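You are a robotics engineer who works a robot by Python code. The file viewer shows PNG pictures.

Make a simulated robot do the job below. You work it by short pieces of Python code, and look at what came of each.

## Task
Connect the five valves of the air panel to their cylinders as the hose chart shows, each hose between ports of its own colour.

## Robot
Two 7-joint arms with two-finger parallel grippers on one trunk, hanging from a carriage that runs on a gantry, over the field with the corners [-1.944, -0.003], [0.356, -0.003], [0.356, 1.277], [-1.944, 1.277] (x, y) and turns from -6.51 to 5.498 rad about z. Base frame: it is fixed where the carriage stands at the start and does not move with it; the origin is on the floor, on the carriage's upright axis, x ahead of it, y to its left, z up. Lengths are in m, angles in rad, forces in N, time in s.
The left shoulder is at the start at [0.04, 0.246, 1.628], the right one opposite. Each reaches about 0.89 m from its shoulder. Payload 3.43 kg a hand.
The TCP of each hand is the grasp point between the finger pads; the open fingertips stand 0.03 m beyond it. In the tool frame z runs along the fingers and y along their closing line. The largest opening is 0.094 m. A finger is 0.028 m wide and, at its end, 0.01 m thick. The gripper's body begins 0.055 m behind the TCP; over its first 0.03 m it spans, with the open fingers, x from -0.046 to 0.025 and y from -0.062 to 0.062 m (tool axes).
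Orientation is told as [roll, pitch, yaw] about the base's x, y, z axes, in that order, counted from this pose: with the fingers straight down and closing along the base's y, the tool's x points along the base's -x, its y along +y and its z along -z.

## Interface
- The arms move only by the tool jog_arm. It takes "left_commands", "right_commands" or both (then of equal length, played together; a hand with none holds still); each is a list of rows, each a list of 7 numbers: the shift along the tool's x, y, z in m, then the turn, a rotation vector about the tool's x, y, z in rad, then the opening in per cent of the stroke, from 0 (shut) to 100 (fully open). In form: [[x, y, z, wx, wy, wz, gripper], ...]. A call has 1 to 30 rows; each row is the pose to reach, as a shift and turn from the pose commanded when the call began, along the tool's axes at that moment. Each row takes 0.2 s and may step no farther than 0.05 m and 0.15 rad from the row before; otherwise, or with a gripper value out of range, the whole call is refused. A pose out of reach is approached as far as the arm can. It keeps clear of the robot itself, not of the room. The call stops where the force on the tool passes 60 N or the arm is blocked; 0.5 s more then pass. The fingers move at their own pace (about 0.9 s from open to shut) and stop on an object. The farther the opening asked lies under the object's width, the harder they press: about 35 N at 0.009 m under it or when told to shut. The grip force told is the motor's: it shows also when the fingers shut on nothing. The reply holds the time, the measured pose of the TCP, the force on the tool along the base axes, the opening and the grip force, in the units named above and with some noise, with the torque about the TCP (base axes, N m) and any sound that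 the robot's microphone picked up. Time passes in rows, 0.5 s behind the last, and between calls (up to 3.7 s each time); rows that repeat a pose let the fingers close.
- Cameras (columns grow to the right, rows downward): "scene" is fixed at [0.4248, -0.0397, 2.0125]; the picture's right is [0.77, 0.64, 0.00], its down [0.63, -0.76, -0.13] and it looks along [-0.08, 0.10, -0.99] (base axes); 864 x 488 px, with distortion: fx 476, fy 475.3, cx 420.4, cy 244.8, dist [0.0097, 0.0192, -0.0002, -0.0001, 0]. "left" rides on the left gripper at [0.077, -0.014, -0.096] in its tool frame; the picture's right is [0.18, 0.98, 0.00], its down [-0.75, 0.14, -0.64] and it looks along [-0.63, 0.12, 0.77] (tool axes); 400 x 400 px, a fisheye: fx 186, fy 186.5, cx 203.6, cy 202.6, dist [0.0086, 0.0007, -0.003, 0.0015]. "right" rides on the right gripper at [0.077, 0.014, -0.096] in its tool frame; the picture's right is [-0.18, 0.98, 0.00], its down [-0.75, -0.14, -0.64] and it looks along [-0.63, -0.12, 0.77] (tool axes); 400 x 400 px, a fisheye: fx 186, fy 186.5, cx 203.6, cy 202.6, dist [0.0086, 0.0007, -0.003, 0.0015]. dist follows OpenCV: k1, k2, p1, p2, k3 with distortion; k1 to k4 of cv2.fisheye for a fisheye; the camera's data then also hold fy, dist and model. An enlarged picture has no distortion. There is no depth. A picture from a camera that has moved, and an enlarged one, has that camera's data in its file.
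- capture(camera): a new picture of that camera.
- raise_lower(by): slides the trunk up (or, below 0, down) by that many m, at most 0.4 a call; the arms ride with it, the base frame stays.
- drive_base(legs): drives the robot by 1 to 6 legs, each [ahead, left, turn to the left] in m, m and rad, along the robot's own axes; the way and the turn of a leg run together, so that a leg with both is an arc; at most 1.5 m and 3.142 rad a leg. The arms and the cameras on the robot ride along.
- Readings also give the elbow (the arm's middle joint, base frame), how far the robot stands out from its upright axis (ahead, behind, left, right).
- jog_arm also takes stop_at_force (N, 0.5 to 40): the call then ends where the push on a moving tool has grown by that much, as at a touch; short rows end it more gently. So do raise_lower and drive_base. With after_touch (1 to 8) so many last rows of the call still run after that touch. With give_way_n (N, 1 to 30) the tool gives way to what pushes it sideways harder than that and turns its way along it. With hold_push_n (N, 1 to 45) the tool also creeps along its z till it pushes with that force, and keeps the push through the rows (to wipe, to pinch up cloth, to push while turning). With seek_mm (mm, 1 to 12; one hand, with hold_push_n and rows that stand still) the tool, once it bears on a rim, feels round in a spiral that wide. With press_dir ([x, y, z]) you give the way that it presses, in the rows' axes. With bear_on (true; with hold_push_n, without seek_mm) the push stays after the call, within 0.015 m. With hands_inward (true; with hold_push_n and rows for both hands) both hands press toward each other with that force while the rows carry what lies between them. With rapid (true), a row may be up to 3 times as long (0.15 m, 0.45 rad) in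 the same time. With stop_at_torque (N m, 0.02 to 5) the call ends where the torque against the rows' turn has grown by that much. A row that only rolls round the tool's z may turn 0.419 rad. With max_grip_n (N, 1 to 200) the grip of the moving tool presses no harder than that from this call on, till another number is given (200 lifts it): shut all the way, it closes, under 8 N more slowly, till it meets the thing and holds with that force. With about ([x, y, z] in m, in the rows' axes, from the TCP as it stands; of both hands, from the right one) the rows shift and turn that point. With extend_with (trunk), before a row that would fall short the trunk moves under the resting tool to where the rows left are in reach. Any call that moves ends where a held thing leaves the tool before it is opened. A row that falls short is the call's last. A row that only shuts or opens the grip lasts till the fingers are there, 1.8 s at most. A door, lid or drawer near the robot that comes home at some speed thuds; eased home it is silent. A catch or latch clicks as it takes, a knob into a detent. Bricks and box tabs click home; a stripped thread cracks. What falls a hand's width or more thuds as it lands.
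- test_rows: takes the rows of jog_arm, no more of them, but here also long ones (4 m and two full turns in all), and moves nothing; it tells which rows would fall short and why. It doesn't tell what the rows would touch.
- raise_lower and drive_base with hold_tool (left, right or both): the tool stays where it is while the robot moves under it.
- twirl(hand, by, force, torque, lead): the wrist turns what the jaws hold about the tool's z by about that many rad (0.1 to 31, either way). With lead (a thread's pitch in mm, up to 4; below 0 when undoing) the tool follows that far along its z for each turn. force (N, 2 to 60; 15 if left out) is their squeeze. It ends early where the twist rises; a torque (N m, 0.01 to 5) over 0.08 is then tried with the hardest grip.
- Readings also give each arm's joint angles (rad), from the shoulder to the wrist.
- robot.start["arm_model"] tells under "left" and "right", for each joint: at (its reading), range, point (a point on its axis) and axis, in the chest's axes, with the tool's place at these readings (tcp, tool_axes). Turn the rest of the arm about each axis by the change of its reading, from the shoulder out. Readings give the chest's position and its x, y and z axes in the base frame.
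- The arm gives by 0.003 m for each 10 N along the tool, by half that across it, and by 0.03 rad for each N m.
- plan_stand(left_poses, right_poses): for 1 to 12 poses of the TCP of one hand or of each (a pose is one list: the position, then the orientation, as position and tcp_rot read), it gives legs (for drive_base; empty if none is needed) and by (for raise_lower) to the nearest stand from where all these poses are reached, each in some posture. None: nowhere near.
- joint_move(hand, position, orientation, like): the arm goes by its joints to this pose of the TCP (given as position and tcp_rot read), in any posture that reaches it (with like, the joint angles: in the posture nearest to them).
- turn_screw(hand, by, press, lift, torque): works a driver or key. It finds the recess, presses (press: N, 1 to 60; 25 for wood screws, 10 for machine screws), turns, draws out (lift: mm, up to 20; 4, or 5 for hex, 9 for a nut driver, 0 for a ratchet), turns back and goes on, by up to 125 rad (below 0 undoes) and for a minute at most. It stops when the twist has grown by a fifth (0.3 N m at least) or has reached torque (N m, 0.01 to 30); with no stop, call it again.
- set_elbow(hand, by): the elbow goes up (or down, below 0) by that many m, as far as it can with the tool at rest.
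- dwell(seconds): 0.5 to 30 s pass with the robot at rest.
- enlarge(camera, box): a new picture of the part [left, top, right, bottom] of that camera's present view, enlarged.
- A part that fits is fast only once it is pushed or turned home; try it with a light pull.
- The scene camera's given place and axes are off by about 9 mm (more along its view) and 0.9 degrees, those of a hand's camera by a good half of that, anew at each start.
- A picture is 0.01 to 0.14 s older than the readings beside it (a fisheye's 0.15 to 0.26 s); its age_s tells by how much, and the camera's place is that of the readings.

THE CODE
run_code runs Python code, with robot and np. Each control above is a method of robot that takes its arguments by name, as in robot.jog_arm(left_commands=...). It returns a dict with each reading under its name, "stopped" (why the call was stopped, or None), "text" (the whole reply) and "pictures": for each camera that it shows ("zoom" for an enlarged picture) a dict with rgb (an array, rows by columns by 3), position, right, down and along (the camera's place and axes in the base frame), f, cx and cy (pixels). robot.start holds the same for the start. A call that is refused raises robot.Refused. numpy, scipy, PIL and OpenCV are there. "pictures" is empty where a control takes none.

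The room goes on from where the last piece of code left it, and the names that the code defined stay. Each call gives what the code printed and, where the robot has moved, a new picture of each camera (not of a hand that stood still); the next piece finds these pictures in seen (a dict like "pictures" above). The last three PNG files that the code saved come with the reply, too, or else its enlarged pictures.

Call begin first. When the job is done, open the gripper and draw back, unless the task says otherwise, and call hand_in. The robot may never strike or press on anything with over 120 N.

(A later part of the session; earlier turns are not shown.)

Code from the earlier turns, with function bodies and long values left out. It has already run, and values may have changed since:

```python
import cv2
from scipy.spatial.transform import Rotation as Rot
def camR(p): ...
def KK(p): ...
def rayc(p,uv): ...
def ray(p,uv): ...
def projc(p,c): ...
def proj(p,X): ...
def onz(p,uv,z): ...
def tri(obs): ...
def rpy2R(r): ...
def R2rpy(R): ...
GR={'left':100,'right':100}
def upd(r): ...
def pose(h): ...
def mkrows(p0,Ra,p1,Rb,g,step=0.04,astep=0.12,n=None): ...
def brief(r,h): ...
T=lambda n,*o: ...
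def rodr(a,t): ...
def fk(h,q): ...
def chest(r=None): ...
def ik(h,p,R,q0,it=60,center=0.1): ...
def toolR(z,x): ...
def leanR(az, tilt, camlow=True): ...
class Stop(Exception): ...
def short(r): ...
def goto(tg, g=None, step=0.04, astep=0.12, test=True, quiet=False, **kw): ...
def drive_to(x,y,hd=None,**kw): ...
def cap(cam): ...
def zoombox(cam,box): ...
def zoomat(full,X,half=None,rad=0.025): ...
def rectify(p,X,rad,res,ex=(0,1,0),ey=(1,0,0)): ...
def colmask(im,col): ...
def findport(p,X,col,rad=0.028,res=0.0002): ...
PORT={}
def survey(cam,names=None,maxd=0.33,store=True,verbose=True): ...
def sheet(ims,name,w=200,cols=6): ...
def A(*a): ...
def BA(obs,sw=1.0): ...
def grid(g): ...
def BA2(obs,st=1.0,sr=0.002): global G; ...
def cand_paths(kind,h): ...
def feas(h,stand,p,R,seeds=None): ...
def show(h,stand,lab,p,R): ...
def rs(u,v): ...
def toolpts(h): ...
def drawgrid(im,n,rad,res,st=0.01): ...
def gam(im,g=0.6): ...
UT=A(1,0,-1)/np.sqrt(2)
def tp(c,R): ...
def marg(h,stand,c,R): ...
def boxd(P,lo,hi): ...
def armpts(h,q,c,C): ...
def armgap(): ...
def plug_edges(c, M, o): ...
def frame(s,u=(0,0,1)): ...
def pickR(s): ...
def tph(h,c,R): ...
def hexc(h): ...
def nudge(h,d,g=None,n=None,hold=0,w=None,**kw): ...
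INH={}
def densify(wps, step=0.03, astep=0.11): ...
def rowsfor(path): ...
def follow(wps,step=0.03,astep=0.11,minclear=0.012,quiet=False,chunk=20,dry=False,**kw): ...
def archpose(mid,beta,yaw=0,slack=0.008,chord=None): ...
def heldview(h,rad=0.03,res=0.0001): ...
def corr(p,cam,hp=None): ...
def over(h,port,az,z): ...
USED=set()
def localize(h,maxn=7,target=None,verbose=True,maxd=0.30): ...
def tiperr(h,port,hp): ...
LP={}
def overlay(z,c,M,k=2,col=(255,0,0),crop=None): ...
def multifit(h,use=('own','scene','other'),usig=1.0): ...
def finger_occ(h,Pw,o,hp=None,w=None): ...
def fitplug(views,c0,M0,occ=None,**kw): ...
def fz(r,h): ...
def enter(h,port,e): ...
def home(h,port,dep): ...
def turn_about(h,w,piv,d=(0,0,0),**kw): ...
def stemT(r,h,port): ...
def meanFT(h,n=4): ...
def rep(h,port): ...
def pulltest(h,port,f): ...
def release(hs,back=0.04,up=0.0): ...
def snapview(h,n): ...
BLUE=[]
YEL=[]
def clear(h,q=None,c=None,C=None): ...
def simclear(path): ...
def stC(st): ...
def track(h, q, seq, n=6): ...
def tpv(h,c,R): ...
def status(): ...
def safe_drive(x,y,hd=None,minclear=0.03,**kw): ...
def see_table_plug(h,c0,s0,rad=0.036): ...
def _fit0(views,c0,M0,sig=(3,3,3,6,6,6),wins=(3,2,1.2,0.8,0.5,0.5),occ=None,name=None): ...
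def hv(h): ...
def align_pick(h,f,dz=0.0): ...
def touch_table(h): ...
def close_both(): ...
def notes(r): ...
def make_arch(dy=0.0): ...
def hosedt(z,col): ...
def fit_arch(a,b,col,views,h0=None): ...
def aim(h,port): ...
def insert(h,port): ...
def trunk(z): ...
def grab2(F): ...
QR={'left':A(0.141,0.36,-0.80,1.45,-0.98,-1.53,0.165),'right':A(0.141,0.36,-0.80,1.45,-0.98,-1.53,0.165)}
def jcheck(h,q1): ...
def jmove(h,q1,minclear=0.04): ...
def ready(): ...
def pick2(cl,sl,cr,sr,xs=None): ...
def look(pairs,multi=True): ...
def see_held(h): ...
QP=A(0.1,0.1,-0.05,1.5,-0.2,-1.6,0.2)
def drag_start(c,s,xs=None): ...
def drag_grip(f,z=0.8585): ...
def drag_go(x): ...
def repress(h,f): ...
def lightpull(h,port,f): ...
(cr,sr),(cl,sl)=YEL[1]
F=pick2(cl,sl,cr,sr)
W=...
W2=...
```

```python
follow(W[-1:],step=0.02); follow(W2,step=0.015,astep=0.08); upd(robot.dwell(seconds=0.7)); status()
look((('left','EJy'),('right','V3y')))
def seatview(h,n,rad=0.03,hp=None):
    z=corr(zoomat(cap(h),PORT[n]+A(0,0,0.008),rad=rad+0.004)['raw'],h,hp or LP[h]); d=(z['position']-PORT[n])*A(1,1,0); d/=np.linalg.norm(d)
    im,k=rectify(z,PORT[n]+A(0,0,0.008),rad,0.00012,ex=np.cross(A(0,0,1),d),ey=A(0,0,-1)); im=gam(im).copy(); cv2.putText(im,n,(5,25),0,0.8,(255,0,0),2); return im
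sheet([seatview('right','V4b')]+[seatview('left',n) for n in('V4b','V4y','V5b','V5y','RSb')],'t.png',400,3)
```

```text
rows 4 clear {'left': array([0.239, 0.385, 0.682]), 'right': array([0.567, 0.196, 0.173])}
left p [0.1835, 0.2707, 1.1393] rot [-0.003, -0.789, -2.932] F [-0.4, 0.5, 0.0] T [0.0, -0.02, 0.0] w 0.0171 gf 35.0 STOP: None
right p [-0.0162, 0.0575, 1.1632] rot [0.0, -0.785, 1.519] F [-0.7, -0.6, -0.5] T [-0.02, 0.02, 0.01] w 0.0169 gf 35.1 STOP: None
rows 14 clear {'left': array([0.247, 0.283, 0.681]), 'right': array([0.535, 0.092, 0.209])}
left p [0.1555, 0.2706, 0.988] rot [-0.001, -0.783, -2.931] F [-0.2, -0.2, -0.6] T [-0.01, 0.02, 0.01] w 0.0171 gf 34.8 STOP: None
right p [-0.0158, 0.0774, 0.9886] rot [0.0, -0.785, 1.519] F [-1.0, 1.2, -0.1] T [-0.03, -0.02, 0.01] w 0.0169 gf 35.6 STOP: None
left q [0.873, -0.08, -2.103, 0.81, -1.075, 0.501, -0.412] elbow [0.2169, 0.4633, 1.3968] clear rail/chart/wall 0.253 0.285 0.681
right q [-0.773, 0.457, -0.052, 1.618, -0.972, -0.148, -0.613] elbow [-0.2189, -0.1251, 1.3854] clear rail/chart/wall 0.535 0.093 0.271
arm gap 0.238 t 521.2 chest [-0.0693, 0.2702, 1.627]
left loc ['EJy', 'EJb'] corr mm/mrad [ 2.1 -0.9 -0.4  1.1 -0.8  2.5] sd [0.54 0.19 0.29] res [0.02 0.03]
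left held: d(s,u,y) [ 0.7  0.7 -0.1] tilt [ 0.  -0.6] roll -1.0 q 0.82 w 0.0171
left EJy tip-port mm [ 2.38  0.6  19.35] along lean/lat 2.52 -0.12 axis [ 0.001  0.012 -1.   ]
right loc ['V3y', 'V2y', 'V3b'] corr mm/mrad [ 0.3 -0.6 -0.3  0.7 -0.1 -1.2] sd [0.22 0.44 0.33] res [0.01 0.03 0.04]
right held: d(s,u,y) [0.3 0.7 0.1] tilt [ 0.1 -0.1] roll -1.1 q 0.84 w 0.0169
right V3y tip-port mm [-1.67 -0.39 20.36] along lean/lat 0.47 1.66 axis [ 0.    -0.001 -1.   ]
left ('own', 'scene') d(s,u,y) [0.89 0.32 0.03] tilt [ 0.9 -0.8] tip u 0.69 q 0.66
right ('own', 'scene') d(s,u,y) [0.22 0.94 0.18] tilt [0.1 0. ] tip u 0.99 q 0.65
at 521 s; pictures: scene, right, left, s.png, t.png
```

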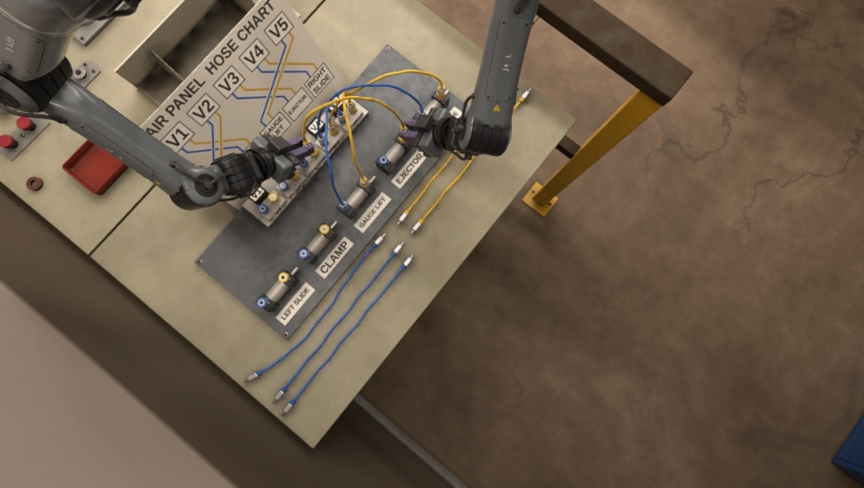

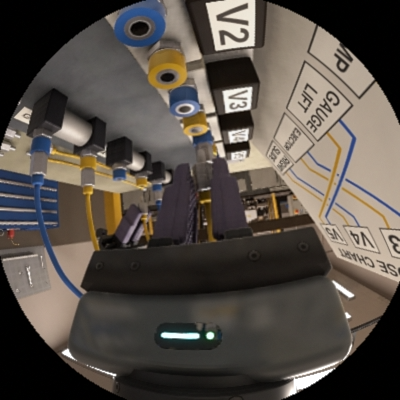

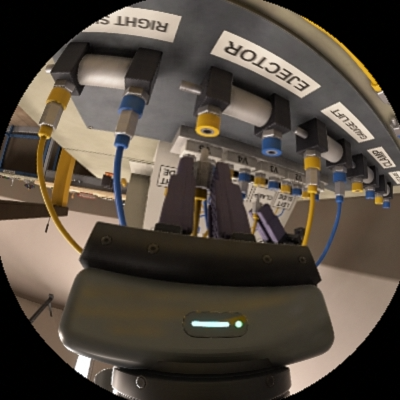

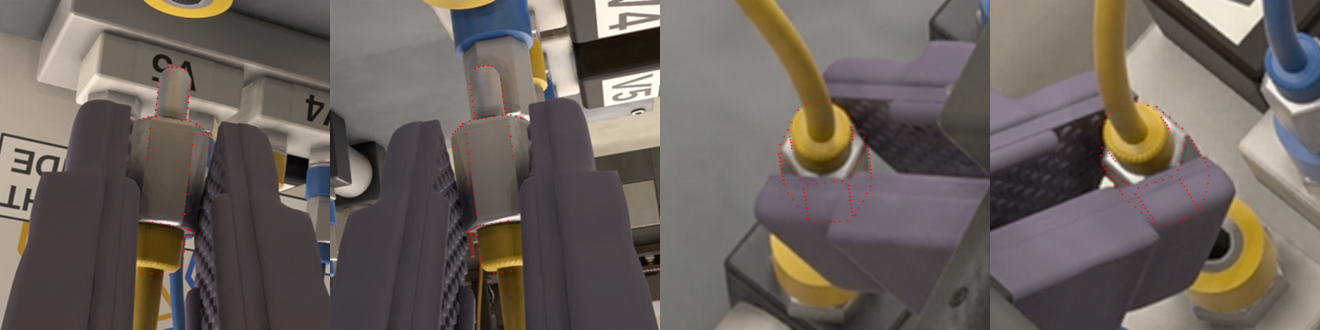

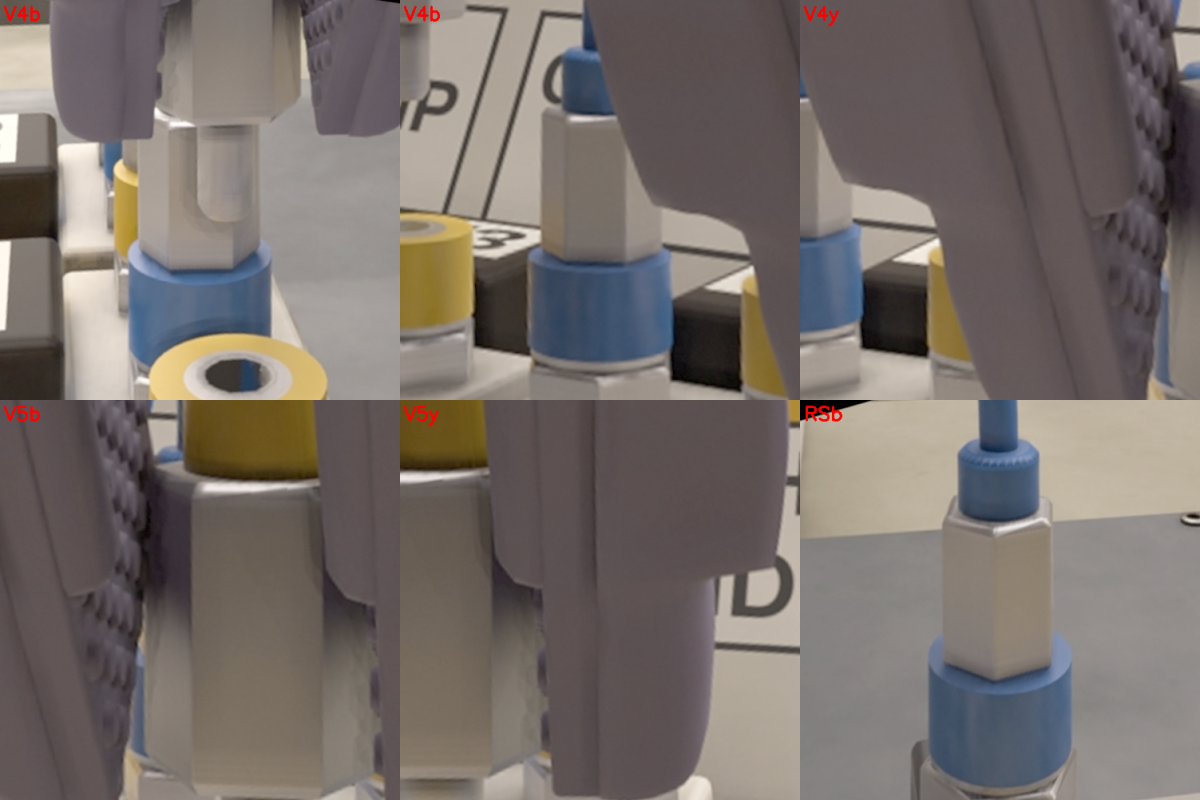

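```python
INH['left']=(INH['left'][0]+0.0003*UT,INH['left'][1])
a=insert('right','V3y'); b=insert('left','EJy'); sheet([a,b],'s.png',400,2)
```

```text
right loc ['V3y', 'V2y', 'V3b'] corr mm/mrad [ 0.3 -0.6 -0.3  0.8 -0.1 -1.2] sd [0.22 0.44 0.33] res [0.01 0.03 0.04]
right V3y tip-port mm [-1.67 -0.38 20.35] along lean/lat 0.45 1.66 axis [ 0.    -0.001 -1.   ]
right loc ['V3y', 'V2b', 'V2y', 'EJb'] corr mm/mrad [-1.  -0.4 -0.2 -0.5  1.  -2.4] sd [0.13 0.19 0.15] res [0.02 0.01 0.01 0.01]
right V3y tip-port mm [ 0.41 -0.87  8.54] along lean/lat 0.86 -0.44 axis [-0.    -0.003 -1.   ]
['stopped in row 10 (right hand): the force on the tool change']
right V3y entry depth mm 3.6 F [-2.7, 0.9, -0.1] False
['heard: snap']
right push F [-3.35 -0.68 18.38] hex z 0.9346 [ 0.   -0.03 -0.  ]
right light pull F [-2.49  0.55 -6.48] OK
right repress [-3.76 -0.55 13.24] rest [-2.63  0.29  3.  ]
left loc ['EJy', 'EJb'] corr mm/mrad [ 0.9  1.  -1.3  2.  -0.4  1.4] sd [0.51 0.19 0.28] res [0.01 0.02]
left EJy tip-port mm [ 2.38  0.74 19.39] along lean/lat 2.54 -0.27 axis [ 0.001  0.013 -1.   ]
left loc ['EJy', 'EJb'] corr mm/mrad [ 1.2  0.7 -0.6  1.2 -0.4  1.8] sd [0.51 0.19 0.25] res [0.02 0.02]
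left EJy tip-port mm [-0.63 -0.3   8.65] along lean/lat -0.65 0.15 axis [ 0.001  0.012 -1.   ]
['stopped in row 10 (left hand): the force on the tool changed']
left EJy entry depth mm 5.2 F [-0.1, 0.3, -4.6] False
['heard: snap']
left push F [-0.62  3.13 18.77] hex z 0.9365 [-0.08  0.03 -0.02]
left light pull F [ 0.56 -0.17 -5.22] OK
left repress [ 0.33  2.63 12.76] rest [0.24 0.67 3.21]
at 548 s; pictures: scene, right, left, s.png
```

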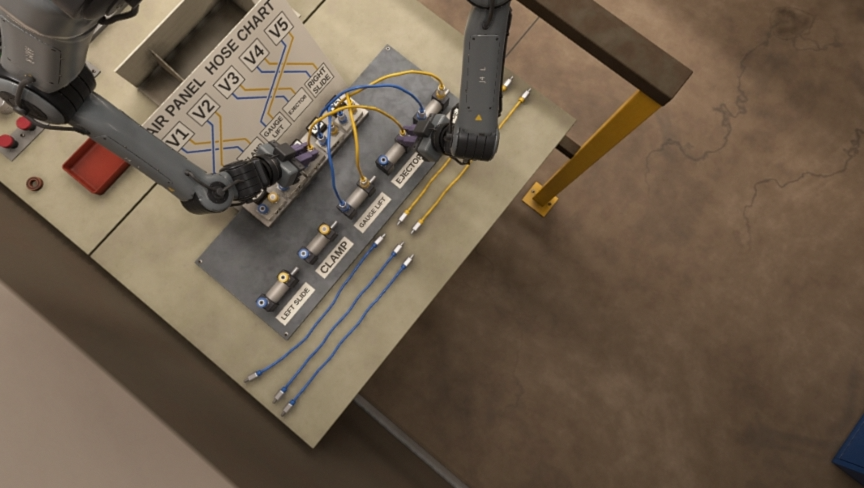

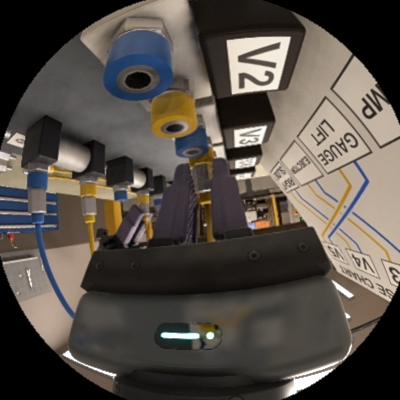

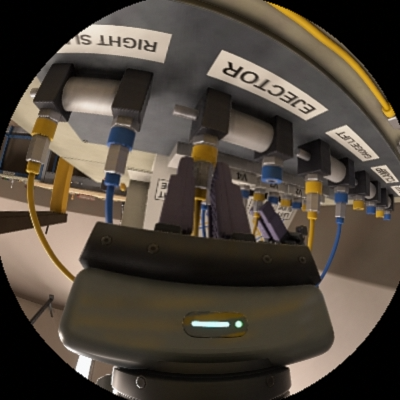

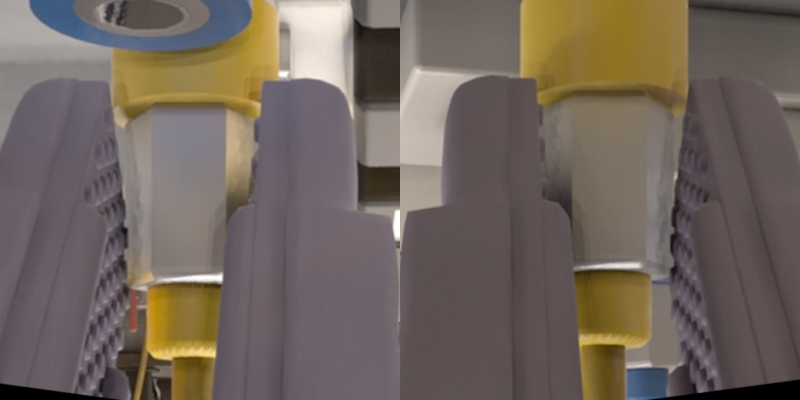

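```python
release(['left','right'])
follow([{'left':over('left',A(0.2,0.275),12,1.0),'right':over('right',A(-0.015,0.04),-92,0.99)},
        {'left':over('left',A(0.25,0.32),40,1.03),'right':over('right',A(0.0,0.0),-90,1.0)},
        {'left':over('left',A(0.26,0.37),65,1.03),'right':over('right',A(0.25,0.0),-90,1.0)},
        archpose(A(0.27,0.25,1.02),50,chord=0.36)],step=0.03,astep=0.1,chunk=8)
safe_drive(0.07,0.23,0.0)
jmove('right',QP); jmove('left',QR['left'])
f=drag_start(*BLUE[2][1]); status()
drag_grip(f); cl=drag_go(0.331)
```

```text
[0.0272, 0.0269] []
rows 25 clear {'left': array([0.052, 0.33 , 0.685]), 'right': array([0.498, 0.097, 0.152])}
left p [0.2698, 0.4352, 1.0512] rot [0.0, -0.085, -1.571] F [0.1, 0.5, -0.7] T [0.01, -0.06, 0.01] w 0.0272 gf 0.1 STOP: None
right p [0.2675, 0.0661, 1.0505] rot [-0.006, -0.088, 1.565] F [0.4, -0.1, -0.1] T [0.03, -0.02, 0.01] w 0.0269 gf 0.0 STOP: None
drive [0.068, 0.2299, 1.6258] [0.0679, 0.2309, 0.001] None []
right clear [0.53  0.397 0.21 ] gap 0.267 tcp min [ 0.4062 -0.0431  1.0508] max [0.5556 0.0316 1.0898] end [ 0.5323 -0.0431  1.0806]
[] None [0.106, 0.101, -0.031, 1.491, -0.295, -1.597, 0.278]
left clear [0.103 0.443 0.74 ] gap 0.288 tcp min [0.3809 0.3702 0.9965] max [0.4322 0.4157 1.0514] end [0.3809 0.4157 0.9965]
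[] None [0.14, 0.361, -0.798, 1.454, -0.983, -1.531, 0.164]
drive [0.0556, 0.048, 1.6248] [0.055, 0.0463, -0.005] None []
rows 2 clear {'left': array([0.294, 0.363, 0.44 ])}
left p [0.3263, 0.039, 0.9178] rot [-0.001, 0.0, -1.572] F [-0.8, -0.2, 0.1] T [0.03, 0.0, 0.02] w 0.0272 gf 0.0 STOP: None
[0.3255 0.0417 0.858 ] [ 0.0032  1.     -0.0033] 0.6747688346618674
left q [0.257, 0.119, -1.164, 1.101, -0.567, -1.025, 0.079] elbow [0.1948, 0.3091, 1.2988] clear rail/chart/wall 0.304 0.364 0.44
right q [0.106, 0.101, -0.033, 1.494, -0.295, -1.6, 0.278] elbow [0.1612, -0.2338, 1.2935] clear rail/chart/wall 0.773 0.394 0.163
arm gap 0.201 t 571.1 chest [0.0556, 0.0476, 1.6248]
left p [0.3257, 0.0428, 0.8819] rot [-0.001, 0.0, -1.572] F [0.8, 0.5, 0.4] T [-0.01, -0.01, 0.02] w 0.0272 gf 0.1 STOP: None
left p [0.3258, 0.0428, 0.8819] rot [0.0, 0.0, -1.574] F [0.0, -0.4, 0.3] T [-0.02, -0.01, 0.01] w 0.0169 gf 34.7 STOP: None
drive [0.0564, 0.2653, 1.6256] [0.0554, 0.2649, -0.009] None []
[0.3339 0.457  0.8582]
at 589 s; pictures: scene, right, left, s.png
```

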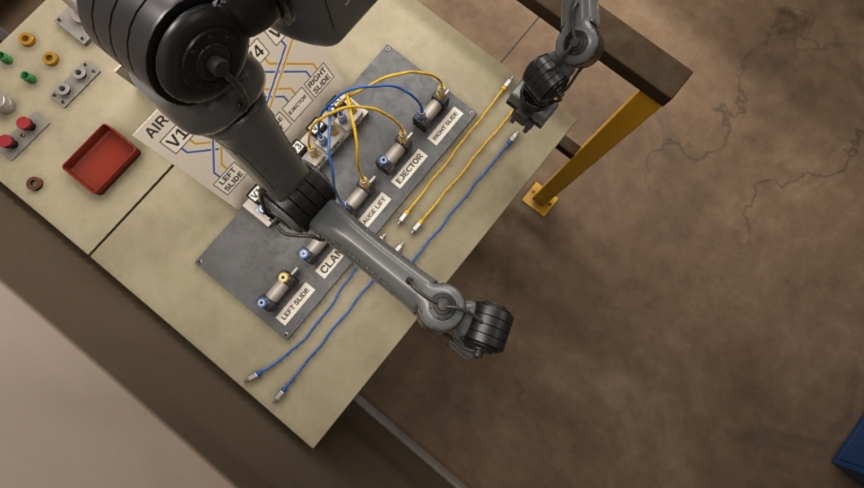

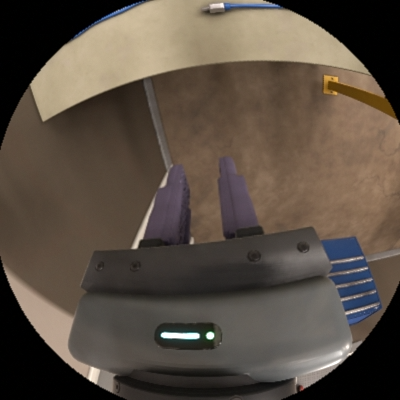

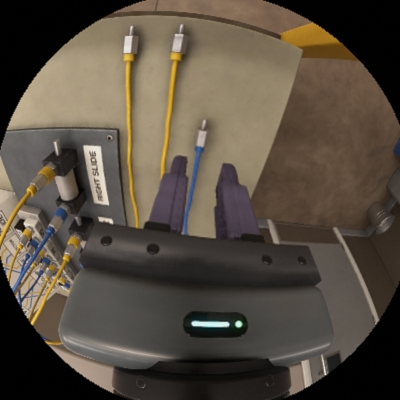

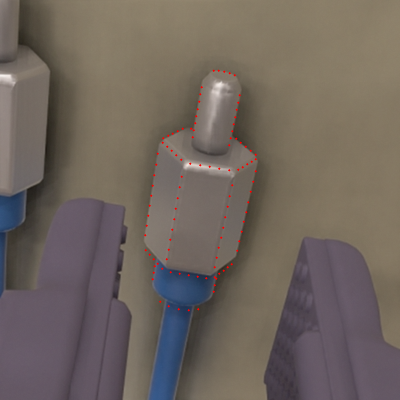

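```python
ready(); cr=A(0.333,cl[1]-0.4425,0.858)
F=pick2(cl,A(0,1,0),cr,A(0,-1,0)); grab2(F)
make_arch(-0.03); trunk(1.628)
W0=[{'left':over('left',A(0.33,0.28),65,1.10),'right':over('right',A(0.29,0.04),-90,1.13)}]
follow(W0,step=0.025,astep=0.08)
safe_drive(-0.07,0.25,0.0); print(hexc('left'),hexc('right'))
W=[{'left':over('left',A(0.22,0.22),35,1.12),'right':over('right',A(0.10,0.035),-92,1.145)},
   {'left':over('left',A(0.165,0.19),8,1.12),'right':over('right',A(-0.015,0.045),-92,1.13)}]
W2=[{'left':over('left',A(0.148,0.19),8,1.02),'right':over('right',A(-0.015,0.05),-92,1.03)},
    {'left':over('left','EJb',8,0.98),'right':over('right',A(-0.014,0.06),-92,0.985)},
    {'left':over('left','EJb',8,0.968),'right':over('right','V3b',-92,0.968)}]
follow(W+W2,dry=True)
follow(W,step=0.025,astep=0.08,chunk=7,minclear=0.03); status()
follow(W2,step=0.015,astep=0.08); upd(robot.dwell(seconds=0.7)); status()
look((('left','EJb'),('right','V3b')))
```

```text
left clear [0.041 0.414 0.776] gap 0.293 tcp min [0.3333 0.4506 0.9803] max [0.3691 0.4571 0.9961] end [0.3691 0.4506 0.9961]
[] None [0.145, 0.36, -0.805, 1.447, -0.988, -1.527, 0.178]
right clear [0.408 0.389 0.315] gap 0.113 tcp min [ 0.3677 -0.0089  0.9964] max [0.5199 0.0811 1.0804] end [0.3677 0.0773 0.9964]
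[] None [0.126, 0.365, -0.798, 1.466, -0.918, -1.536, 0.106]
drive [0.0383, 0.2357, 1.6251] [0.0416, 0.2368, -0.006] None []
rows 2 clear {'left': array([0.146, 0.362, 0.703]), 'right': array([0.386, 0.358, 0.357])}
left p [0.3343, 0.4382, 0.904] rot [-0.003, 0.786, -1.571] F [0.6, 0.7, 0.1] T [0.01, 0.03, -0.01] w 0.0267 gf 0.0 STOP: None
right p [0.3337, 0.0356, 0.9023] rot [0.0, 0.781, 1.566] F [0.6, 0.7, -0.2] T [0.03, -0.02, -0.03] w 0.0269 gf 0.1 STOP: None
left [0.3326 0.4561 0.8579] [0.0029 1.     0.0003] 0.78
right [0.3336 0.0125 0.8579] [-0.0012 -1.     -0.0002] 0.68
left [ -0.1   0.2 -14.6] 0.81
['stopped in row 9 (left hand): the force on the tool changed ']
left touch z 0.8585 F [-0.3, -0.4, 0.8] True
right [  1.7   0.1 -14.9] 0.83
['stopped in row 11 (right hand): the force on the tool change']
right touch z 0.8566 F [-0.6, 0.1, 0.2] True
[(0.0171, 35.2), (0.0167, 34.6)] []
left q [0.384, 0.063, -1.312, 0.646, -0.611, -1.414, 0.141] elbow [0.2121, 0.4729, 1.2977] clear rail/chart/wall 0.153 0.356 0.702
right q [0.382, 0.065, -1.302, 0.646, -0.571, -1.417, 0.089] elbow [0.2109, -0.0038, 1.2978] clear rail/chart/wall 0.389 0.356 0.384
arm gap 0.025 t 610.1 chest [0.0392, 0.2357, 1.6102]
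left held: d(s,u,y) [ 0.1  0.7 -0.3] tilt [-0.1  0. ] roll -3.9 q 0.74 w 0.0171
right held: d(s,u,y) [-0.6  0.7 -0.1] tilt [-0.  -0.3] roll 4.9 q 0.81 w 0.0167
rows 26 clear {'left': array([0.076, 0.358, 0.7  ]), 'right': array([0.388, 0.337, 0.149])}
left p [0.3338, 0.3533, 1.0367] rot [0.008, -0.783, -1.576] F [-0.3, -0.5, -0.4] T [0.04, 0.02, 0.01] w 0.0171 gf 35.2 STOP: None
right p [0.3325, 0.0553, 1.0395] rot [0.003, -0.786, 1.568] F [0.4, 0.1, 0.1] T [-0.03, 0.03, 0.01] w 0.0167 gf 34.7 STOP: None
rows 6 clear {'left': array([0.099, 0.436, 0.753]), 'right': array([0.563, 0.365, 0.089])}
left p [0.34, 0.3009, 1.119] rot [0.0, -0.788, -2.004] F [-0.3, 0.8, -0.5] T [-0.02, -0.02, 0.0] w 0.0171 gf 35.4 STOP: None
right p [0.2896, 0.0166, 1.1495] rot [-0.005, -0.786, 1.582] F [0.6, -0.3, -0.8] T [0.02, 0.0, -0.04] w 0.0167 gf 35.3 STOP: None
drive [-0.0687, 0.2506, 1.6263] [-0.0649, 0.2469, 0.002] None []
[0.2245 0.2944 1.1019] [0.1823 0.0548 1.129 ]
rows 17 clear {'left': array([0.174, 0.284, 0.594]), 'right': array([0.571, 0.094, 0.063])}
every row is in reach
rows 13 clear {'left': array([0.167, 0.401, 0.602]), 'right': array([0.592, 0.189, 0.063])}
left p [0.1909, 0.1945, 1.1433] rot [0.004, -0.785, -3.008] F [-0.1, -0.7, -0.3] T [-0.03, 0.02, 0.0] w 0.0171 gf 35.0 STOP: None
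right p [-0.0153, 0.0216, 1.1498] rot [0.002, -0.789, 1.529] F [0.1, 0.8, -0.6] T [0.02, 0.01, 0.02] w 0.0167 gf 35.5 STOP: None
left q [1.161, -0.042, -1.941, 1.223, -1.227, 0.508, -0.171] elbow [0.2749, 0.4527, 1.4812] clear rail/chart/wall 0.352 0.403 0.602
right q [-1.166, 0.688, 0.236, 2.201, -1.005, -0.073, -0.246] elbow [-0.2542, -0.2151, 1.497] clear rail/chart/wall 0.598 0.188 0.179
arm gap 0.244 t 624.6 chest [-0.0689, 0.2506, 1.6259]
rows 14 clear {'left': array([0.326, 0.284, 0.594]), 'right': array([0.571, 0.094, 0.178])}
left p [0.1539, 0.1933, 0.9864] rot [0.0, -0.783, -3.005] F [0.4, -0.6, -0.6] T [0.0, -0.01, -0.02] w 0.0171 gf 34.4 STOP: None
right p [-0.0143, 0.0403, 0.9868] rot [0.003, -0.778, 1.534] F [-0.4, -0.5, 0.2] T [-0.02, 0.01, -0.02] w 0.0167 gf 35.0 STOP: None
left q [0.831, -0.36, -2.374, 0.506, -1.016, 0.759, -0.377] elbow [0.1866, 0.3558, 1.4011] clear rail/chart/wall 0.332 0.282 0.593
right q [-0.744, 0.553, -0.134, 1.593, -0.918, -0.077, -0.576] elbow [-0.2045, -0.1688, 1.3945] clear rail/chart/wall 0.57 0.093 0.226
arm gap 0.203 t 629.4 chest [-0.0691, 0.2509, 1.6291]
left loc ['EJb'] corr mm/mrad [ 0.2  0.  -0.4  0.  -0.1  0. ] sd [1.05 0.31 0.56] res [0.]
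left held: d(s,u,y) [ 0.1  0.7 -0.3] tilt [-0.   0.4] roll -0.1 q 0.9 w 0.0171
left EJb tip-port mm [-1.23 -0.38 18.34] along lean/lat -1.23 0.21 axis [ 0.003 -0.006 -1.   ]
right loc ['V3b', 'V1y', 'V2b', 'V2y'] corr mm/mrad [-0.1 -0.  -1.   1.9  0.1 -1.2] sd [0.19 0.2  0.17] res [0.03 0.03 0.05 0.04]
right held: d(s,u,y) [-0.7  0.7  0.1] tilt [ 0.  -0.4] roll -1.1 q 0.82 w 0.0167
right V3b tip-port mm [-1.   -0.83 18.63] along lean/lat 0.97 1.01 axis [ 0.004 -0.006 -1.   ]
left ('own', 'scene') d(s,u,y) [ 0.29  0.06 -0.22] tilt [0.8 0.3] tip u 0.38 q 0.67
right ('own', 'scene') d(s,u,y) [-0.66  0.59  0.1 ] tilt [-0.1 -0.3] tip u 0.55 q 0.67
at 629 s; pictures: scene, right, left, s.png
```

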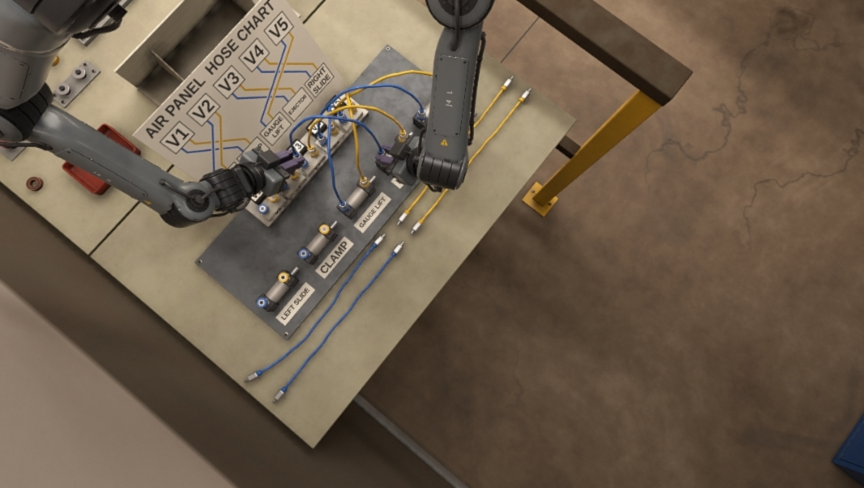

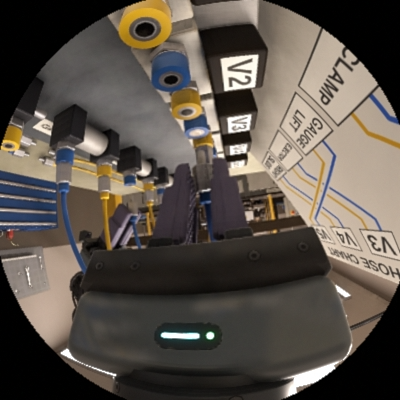

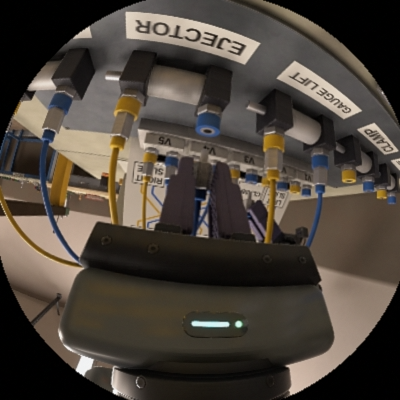

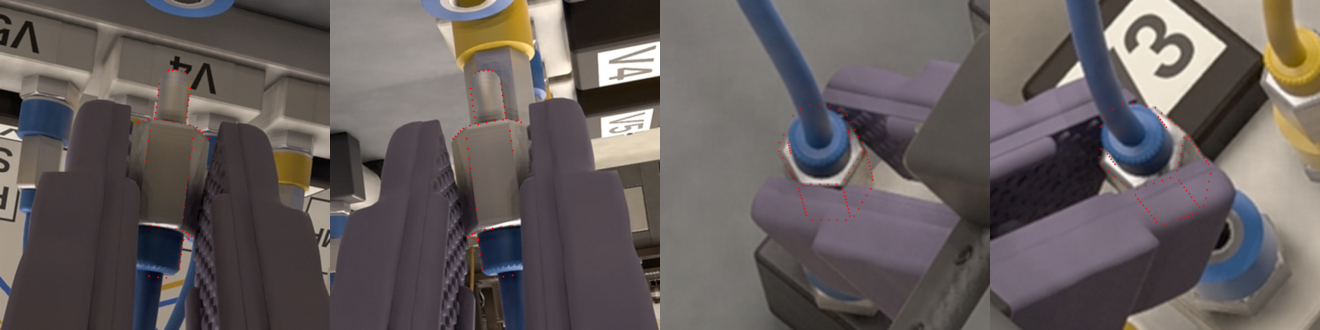

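```python
r=drive_to(-0.035,0.195,hold_tool='both'); upd(robot.dwell(seconds=1)); status(); print(hexc('left'),hexc('right'))
for h in GR:
    p,R=pose(h); print(robot.test_rows(**{h+'_commands':mkrows(p,R,p-A(0,0,0.045),R,0,n=5)})['text'])
def aim(h,port,scene=False):
    def meas():
        LP[h],_,obs=localize(h,target=port)
        if scene or len(obs)<2:
            keep=INH[h]; INH[h],ims=multifit(h,('own','scene'),usig=2.0); e=tiperr(h,port,LP[h]); INH[h]=keep; sheet(ims,'m.png',300,2); return e
        return tiperr(h,port,LP[h])
    e=meas()
    if np.hypot(*e[:2])>0.008 or not 0.004<e[2]<0.04: raise Stop('aim')
    if e[2]>0.011 or np.hypot(*e[:2])>0.0015:
        nudge(h,A(0,0,0.0085)-e,hold=2); upd(robot.dwell(seconds=0.5)); e2=meas()
        e=A(*(0.7*e2[:2]),e2[2])
    return e
```

```text
drive [-0.0333, 0.1944, 1.6284] [-0.033, 0.195, -0.003] None []
left q [0.864, -0.073, -2.15, 0.918, -1.038, 0.456, -0.37] elbow [0.2523, 0.3909, 1.3965] clear rail/chart/wall 0.308 0.283 0.601
right q [-0.806, 0.473, -0.206, 1.639, -0.813, -0.152, -0.632] elbow [-0.1934, -0.2021, 1.396] clear rail/chart/wall 0.571 0.094 0.195
arm gap 0.203 t 632.4 chest [-0.0332, 0.1943, 1.6284]
[0.1309 0.1923 0.9679] [-0.0124  0.0655  0.9657]
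every row is in reach
every row is in reach
at 632 s; pictures: scene
```

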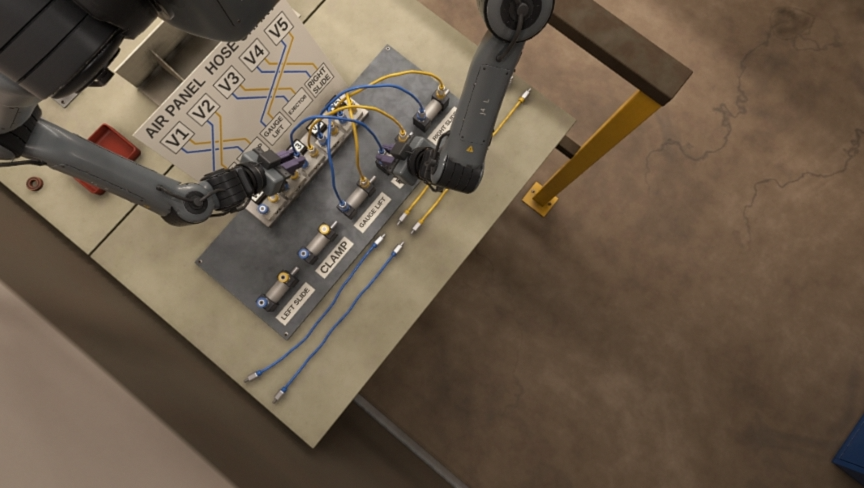

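```python
for h in GR:
    p,R=pose(h); assert 'every row is in reach' in robot.test_rows(**{h+'_commands':mkrows(p,R,p-A(0,0,0.045),R,0,n=5)})['text']
a=insert('right','V3b'); b=insert('left','EJb'); sheet([a,b],'s.png',400,2)
```

```text
right loc ['V3b', 'V1y', 'V2b', 'V2y'] corr mm/mrad [-0.1 -0.1 -0.6  1.4  0.  -2. ] sd [0.19 0.19 0.16] res [0.01 0.02 0.08 0.06]
right V3b tip-port mm [-0.35  0.46 17.97] along lean/lat -0.34 0.41 axis [ 0.004 -0.006 -1.   ]
right loc ['V1y', 'V2b', 'V2y'] corr mm/mrad [-0.1 -0.  -0.8  1.1  0.  -2.3] sd [0.2  0.22 0.2 ] res [0.01 0.03 0.03]
right V3b tip-port mm [-0.88  1.28  8.67] along lean/lat -1.19 0.94 axis [ 0.004 -0.007 -1.   ]
['stopped in row 10 (right hand): the force on the tool change']
right V3b entry depth mm 5.5 F [0.3, -0.2, -3.5] False
['heard: snap']
right push F [-0.36 -1.54 14.36] hex z 0.9342 [0.03 0.   0.01]
right push F [-0.91 -2.63 19.94] hex z 0.9338
right light pull F [ 0.12 -0.02 -4.25] OK
right repress [-0.1  -2.59 15.26] rest [-0.25 -0.43  2.16]
left loc ['EJb'] corr mm/mrad [ 0.1  0.4 -0.3  0.2 -0.   0. ] sd [1.05 0.31 0.56] res [0.]
left ('own', 'scene') d(s,u,y) [ 0.03  0.82 -0.32] tilt [-0.   0.3] tip u 0.82 q 0.63
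left EJb tip-port mm [-0.88  1.25 18.84] along lean/lat -0.78 -1.45 axis [-0.005 -0.001 -1.   ]
left loc ['EJb', 'CLy'] corr mm/mrad [-0.1  1.3 -0.6  1.1  0.  -0. ] sd [0.71 0.17 0.33] res [0.01 0.  ]
left EJb tip-port mm [ 0.1  -0.15  8.96] along lean/lat 0.04 0.12 axis [-0.005 -0.002 -1.   ]
['stopped in row 10 (left hand): the force on the tool changed']
left EJb entry depth mm 5.6 F [1.0, -0.4, -3.8] False
['heard: snap']
left push F [ 0.79  1.42 15.22] hex z 0.9346 [-0.01 -0.02  0.01]
left push F [ 0.72  1.45 17.31] hex z 0.9345
left push F [ 0.39  1.57 19.6 ] hex z 0.9344
left light pull F [ 1.91 -2.7  -6.8 ] OK
left repress [-0.13  1.85 15.5 ] rest [ 1.59 -1.09  2.45]
at 663 s; pictures: scene, right, left, m.png, s.png
```

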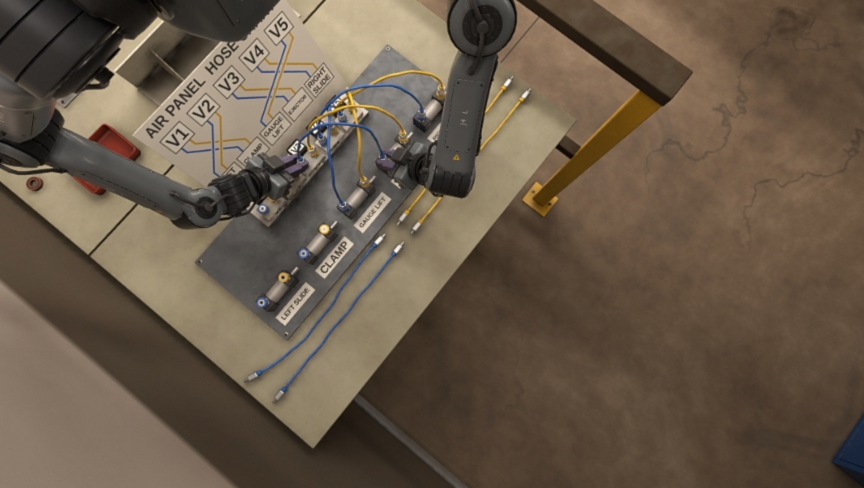

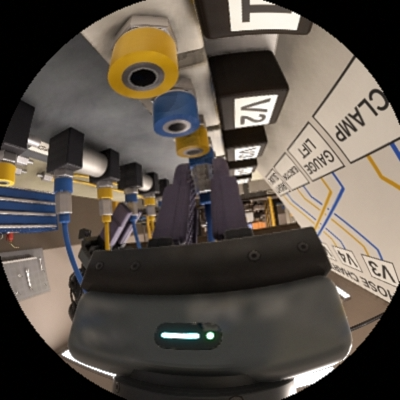

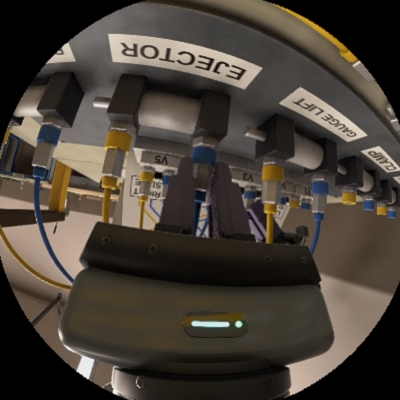

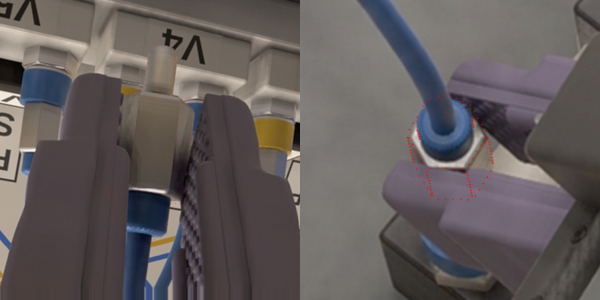

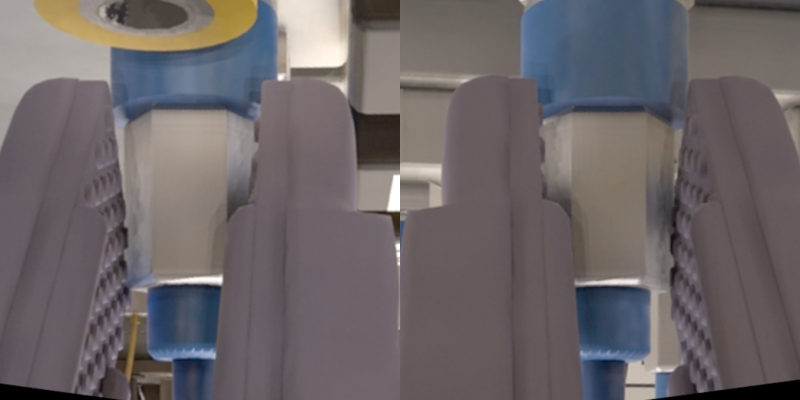

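```python
release(['left','right'])
follow([{'left':over('left',A(0.2,0.2),8,1.0),'right':over('right',A(-0.015,0.02),-92,0.99)},
        {'left':over('left',A(0.26,0.27),40,1.03),'right':over('right',A(0.0,0.0),-90,1.0)},
        {'left':over('left',A(0.28,0.34),65,1.03),'right':over('right',A(0.25,0.0),-90,1.0)},
        archpose(A(0.29,0.2,1.02),50,chord=0.36)],step=0.03,astep=0.1,chunk=8,minclear=0.04)
safe_drive(0.06,0.22,0.0); ready()
ql=A(0.864,-0.073,-2.15,0.918,-1.038,0.456,-0.37)
def track2(h,q,seq,zc=1.628):
    global stC
    old=stC; stC=lambda st:(A(st[0],st[1],zc),Rot.from_euler('z',st[2]).as_matrix())
    try: return track(h,q,seq)
    finally: stC=old
for n in('LSb','LSy','CLb','CLy'):
  best=[]
  for az in((10,30,50) if n[0]=='L' else (0,15)):
    for hd in(0,-0.3,-0.6,-0.9):
      for x in(0.0,0.08,0.16):
        for y in(0.0,0.08):
          st=(x,y,hd); qs,m,cl_=track2('left',ql,[(st,over('left',n,az,1.0)),(st,over('left',n,az,0.925))],1.60)
          best.append((m,az,st,qs[-1].round(2)))
  best.sort(key=lambda b:-b[0]); print(n)
  for hd in(0,-0.3,-0.6,-0.9):
    print('  ',[b for b in best if b[2][2]==hd][0])
```

```text
[0.0266, 0.0266] []
rows 26 clear {'left': array([0.093, 0.331, 0.604]), 'right': array([0.548, 0.098, 0.064])}
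left p [0.2896, 0.3852, 1.0513] rot [-0.001, -0.089, -1.566] F [0.1, 0.3, -0.2] T [-0.03, -0.04, -0.02] w 0.0266 gf 0.2 STOP: None
right p [0.2897, 0.0128, 1.0504] rot [0.001, -0.086, 1.57] F [-0.3, 0.2, 0.9] T [-0.03, 0.02, 0.02] w 0.0266 gf 0.1 STOP: None
drive [0.0572, 0.2212, 1.6283] [0.0541, 0.2234, 0.002] None []
left clear [0.086 0.434 0.733] gap 0.194 tcp min [0.3697 0.3728 0.9988] max [0.4189 0.4108 1.0506] end [0.3697 0.4079 0.9988]
[] None [0.141, 0.365, -0.805, 1.457, -0.976, -1.531, 0.166]
right clear [0.451 0.394 0.23 ] gap 0.114 tcp min [0.3695 0.0344 0.9984] max [0.3821 0.042  1.0512] end [0.3695 0.0344 0.9984]
[] None [0.148, 0.361, -0.813, 1.442, -0.984, -1.525, 0.18]
LSb
   (0.26, 50, (0.16, 0.0, 0), array([ 0.14, -0.14, -1.56,  0.95, -0.63, -0.32, -0.22]))
   (0.41, 50, (0.0, 0.0, -0.3), array([ 0.44,  0.01, -1.5 ,  0.96, -0.64, -0.07,  0.06]))
   (0.42, 30, (0.0, 0.0, -0.6), array([ 0.55,  0.12, -1.53,  0.97, -0.72,  0.07,  0.05]))
   (0.42, 10, (0.16, 0.0, -0.9), array([ 0.45,  0.05, -1.53,  1.02, -0.69, -0.07,  0.03]))
LSy
   (0.42, 50, (0.08, 0.0, 0), array([ 0.32,  0.06, -1.58,  1.14, -0.72, -0.21, -0.09]))
   (0.43, 30, (0.08, 0.0, -0.3), array([ 0.44,  0.07, -1.61,  1.09, -0.8 , -0.09, -0.08]))
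   (0.44, 30, (0.16, 0.0, -0.6), array([ 0.24,  0.2 , -1.53,  1.28, -0.54, -0.25, -0.02]))
   (0.43, 10, (0.16, 0.0, -0.9), array([ 0.34,  0.23, -1.52,  1.26, -0.64, -0.17, -0.  ]))
CLb
   (0.34, 15, (0.16, 0.0, 0), array([ 0.4 , -0.06, -1.78,  1.04, -1.04, -0.16, -0.32]))
   (0.43, 15, (0.08, 0.0, -0.3), array([ 0.52,  0.12, -1.72,  1.14, -0.93, -0.02, -0.19]))
   (0.45, 15, (0.16, 0.0, -0.6), array([ 0.29,  0.27, -1.6 ,  1.34, -0.7 , -0.22, -0.12]))
   (0.45, 0, (0.16, 0.0, -0.9), array([ 0.33,  0.31, -1.58,  1.35, -0.7 , -0.18, -0.09]))
CLy
   (0.38, 15, (0.08, 0.0, 0), array([ 0.58,  0.1 , -1.84,  1.14, -1.06,  0.01, -0.33]))
   (0.45, 15, (0.08, 0.0, -0.3), array([ 0.48,  0.33, -1.7 ,  1.33, -0.91, -0.07, -0.23]))
   (0.47, 15, (0.16, 0.0, -0.6), array([ 0.21,  0.45, -1.59,  1.49, -0.64, -0.24, -0.2 ]))
   (0.47, 0, (0.16, 0.0, -0.9), array([ 0.21,  0.45, -1.59,  1.49, -0.62, -0.23, -0.18]))
at 678 s; pictures: scene, right, left
```

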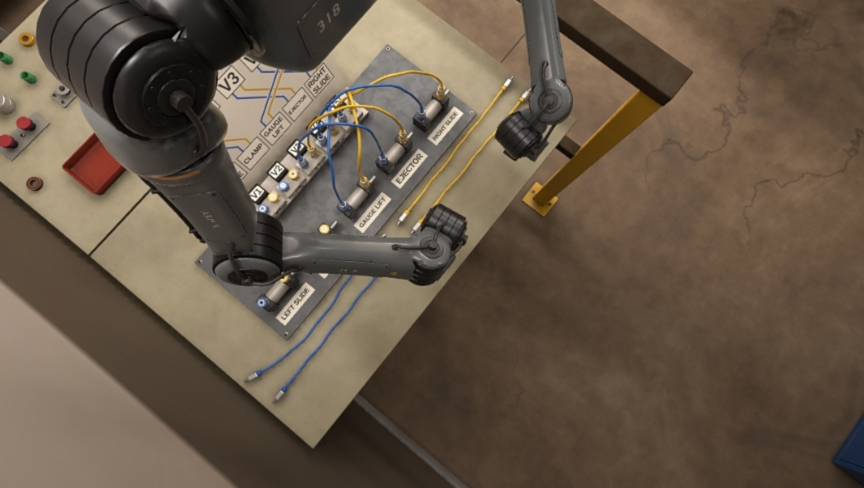

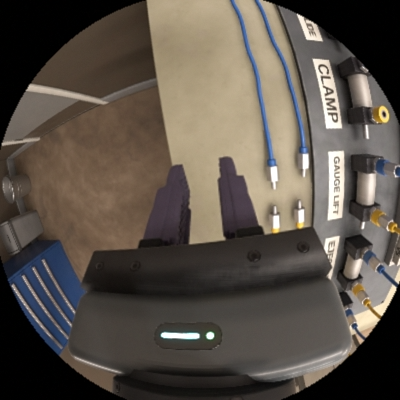

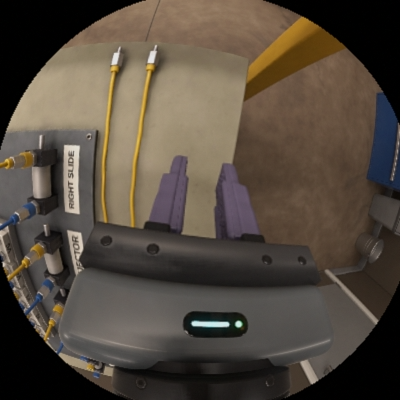

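```python
(cr,sr),(cl,sl)=YEL[2]; cl=A(0.2885,0.565,0.858); sl=A(0,1,0)
F=pick2(cl,sl,cr,sr); grab2(F)
make_arch(-0.11); trunk(1.628)
safe_drive(-0.01,0.18,0.0); status(); print(hexc('left'),hexc('right'))
W=[{'left':over('left',A(0.27,0.15),65,1.04),'right':over('right',A(0.2,-0.03),-90,1.0)},
   {'left':over('left',A(0.26,0.10),45,1.05),'right':over('right',A(0.09,-0.025),-90,1.0)},
   {'left':over('left',A(0.24,0.05),30,1.04),'right':over('right',A(-0.012,0.0),-92,0.99)}]
W2=[{'left':over('left',A(0.24,0.05),30,1.03),'right':over('right','V2y',-92,0.968)}]
follow(W+W2+[{'left':W2[0]['left'],'right':over('right','V2y',-92,0.925)}],dry=True)
```

```text
drive [0.0195, 0.3439, 1.6286] [0.0189, 0.3422, -0.004] None []
rows 2 clear {'left': array([0.043, 0.347, 0.811]), 'right': array([0.279, 0.316, 0.46 ])}
left p [0.2873, 0.5445, 0.9035] rot [0.0, 0.788, -1.576] F [1.4, 0.7, -0.1] T [0.01, 0.03, -0.02] w 0.0266 gf 0.1 STOP: None
right p [0.2879, 0.1428, 0.9036] rot [-0.004, 0.785, 1.56] F [-0.2, 1.1, 0.0] T [-0.02, -0.01, 0.0] w 0.0266 gf 0.1 STOP: None
left [0.2881 0.5648 0.8579] [0.0007 1.     0.0001] 0.79
right [0.2875 0.1223 0.8579] [-0.0015 -1.      0.0014] 0.75
left [ -0.1   0.3 -13.2] 0.77
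['stopped in row 12 (left hand): the force on the tool changed']
left touch z 0.8568 F [-0.4, 0.2, 1.2] True
right [  0.1   0.2 -14.5] 0.8
['stopped in row 10 (right hand): the force on the tool change']
right touch z 0.8573 F [-0.4, 1.2, 0.1] True
[(0.017, 35.5), (0.0167, 35.3)] []
left q [0.34, 0.099, -1.323, 0.73, -0.623, -1.452, 0.183] elbow [0.1797, 0.5947, 1.2941] clear rail/chart/wall 0.045 0.338 0.809
right q [0.342, 0.101, -1.316, 0.728, -0.639, -1.449, 0.202] elbow [0.1822, 0.0933, 1.2942] clear rail/chart/wall 0.279 0.31 0.488
arm gap 0.023 t 695.8 chest [0.02, 0.3438, 1.6133]
left held: d(s,u,y) [ 0.7  0.7 -0.3] tilt [-0.1 -0.2] roll -3.8 q 0.69 w 0.017
right held: d(s,u,y) [ 0.   0.7 -0. ] tilt [-0.1 -0.2] roll 4.6 q 0.81 w 0.0167
rows 26 clear {'left': array([0.041, 0.341, 0.808]), 'right': array([0.278, 0.313, 0.216])}
left p [0.2877, 0.3809, 1.0371] rot [0.003, -0.788, -1.575] F [0.0, 0.8, 0.5] T [0.0, 0.01, -0.02] w 0.017 gf 35.1 STOP: None
right p [0.2879, 0.087, 1.0378] rot [0.005, -0.789, 1.567] F [0.6, 0.2, 0.9] T [-0.01, 0.04, -0.02] w 0.0167 gf 35.2 STOP: None
drive [-0.011, 0.1821, 1.6262] [-0.0081, 0.1816, -0.001] None []
left q [-0.113, 0.429, -0.534, 1.653, -0.977, -0.398, -0.04] elbow [0.0209, 0.556, 1.3081] clear rail/chart/wall 0.148 0.352 0.675
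right q [-0.099, 0.934, -0.565, 1.592, -0.935, 0.138, -0.044] elbow [0.035, -0.327, 1.4067] clear rail/chart/wall 0.688 0.356 0.068
arm gap 0.298 t 705.0 chest [-0.0111, 0.1817, 1.6262]
[0.258  0.1942 1.0323] [ 0.2578 -0.0524  1.0319]
rows 16 clear {'left': array([0.153, 0.37 , 0.491]), 'right': array([0.607, 0.068, 0.047])}
every row is in reach
at 705 s; pictures: scene, right, left, s.png
```

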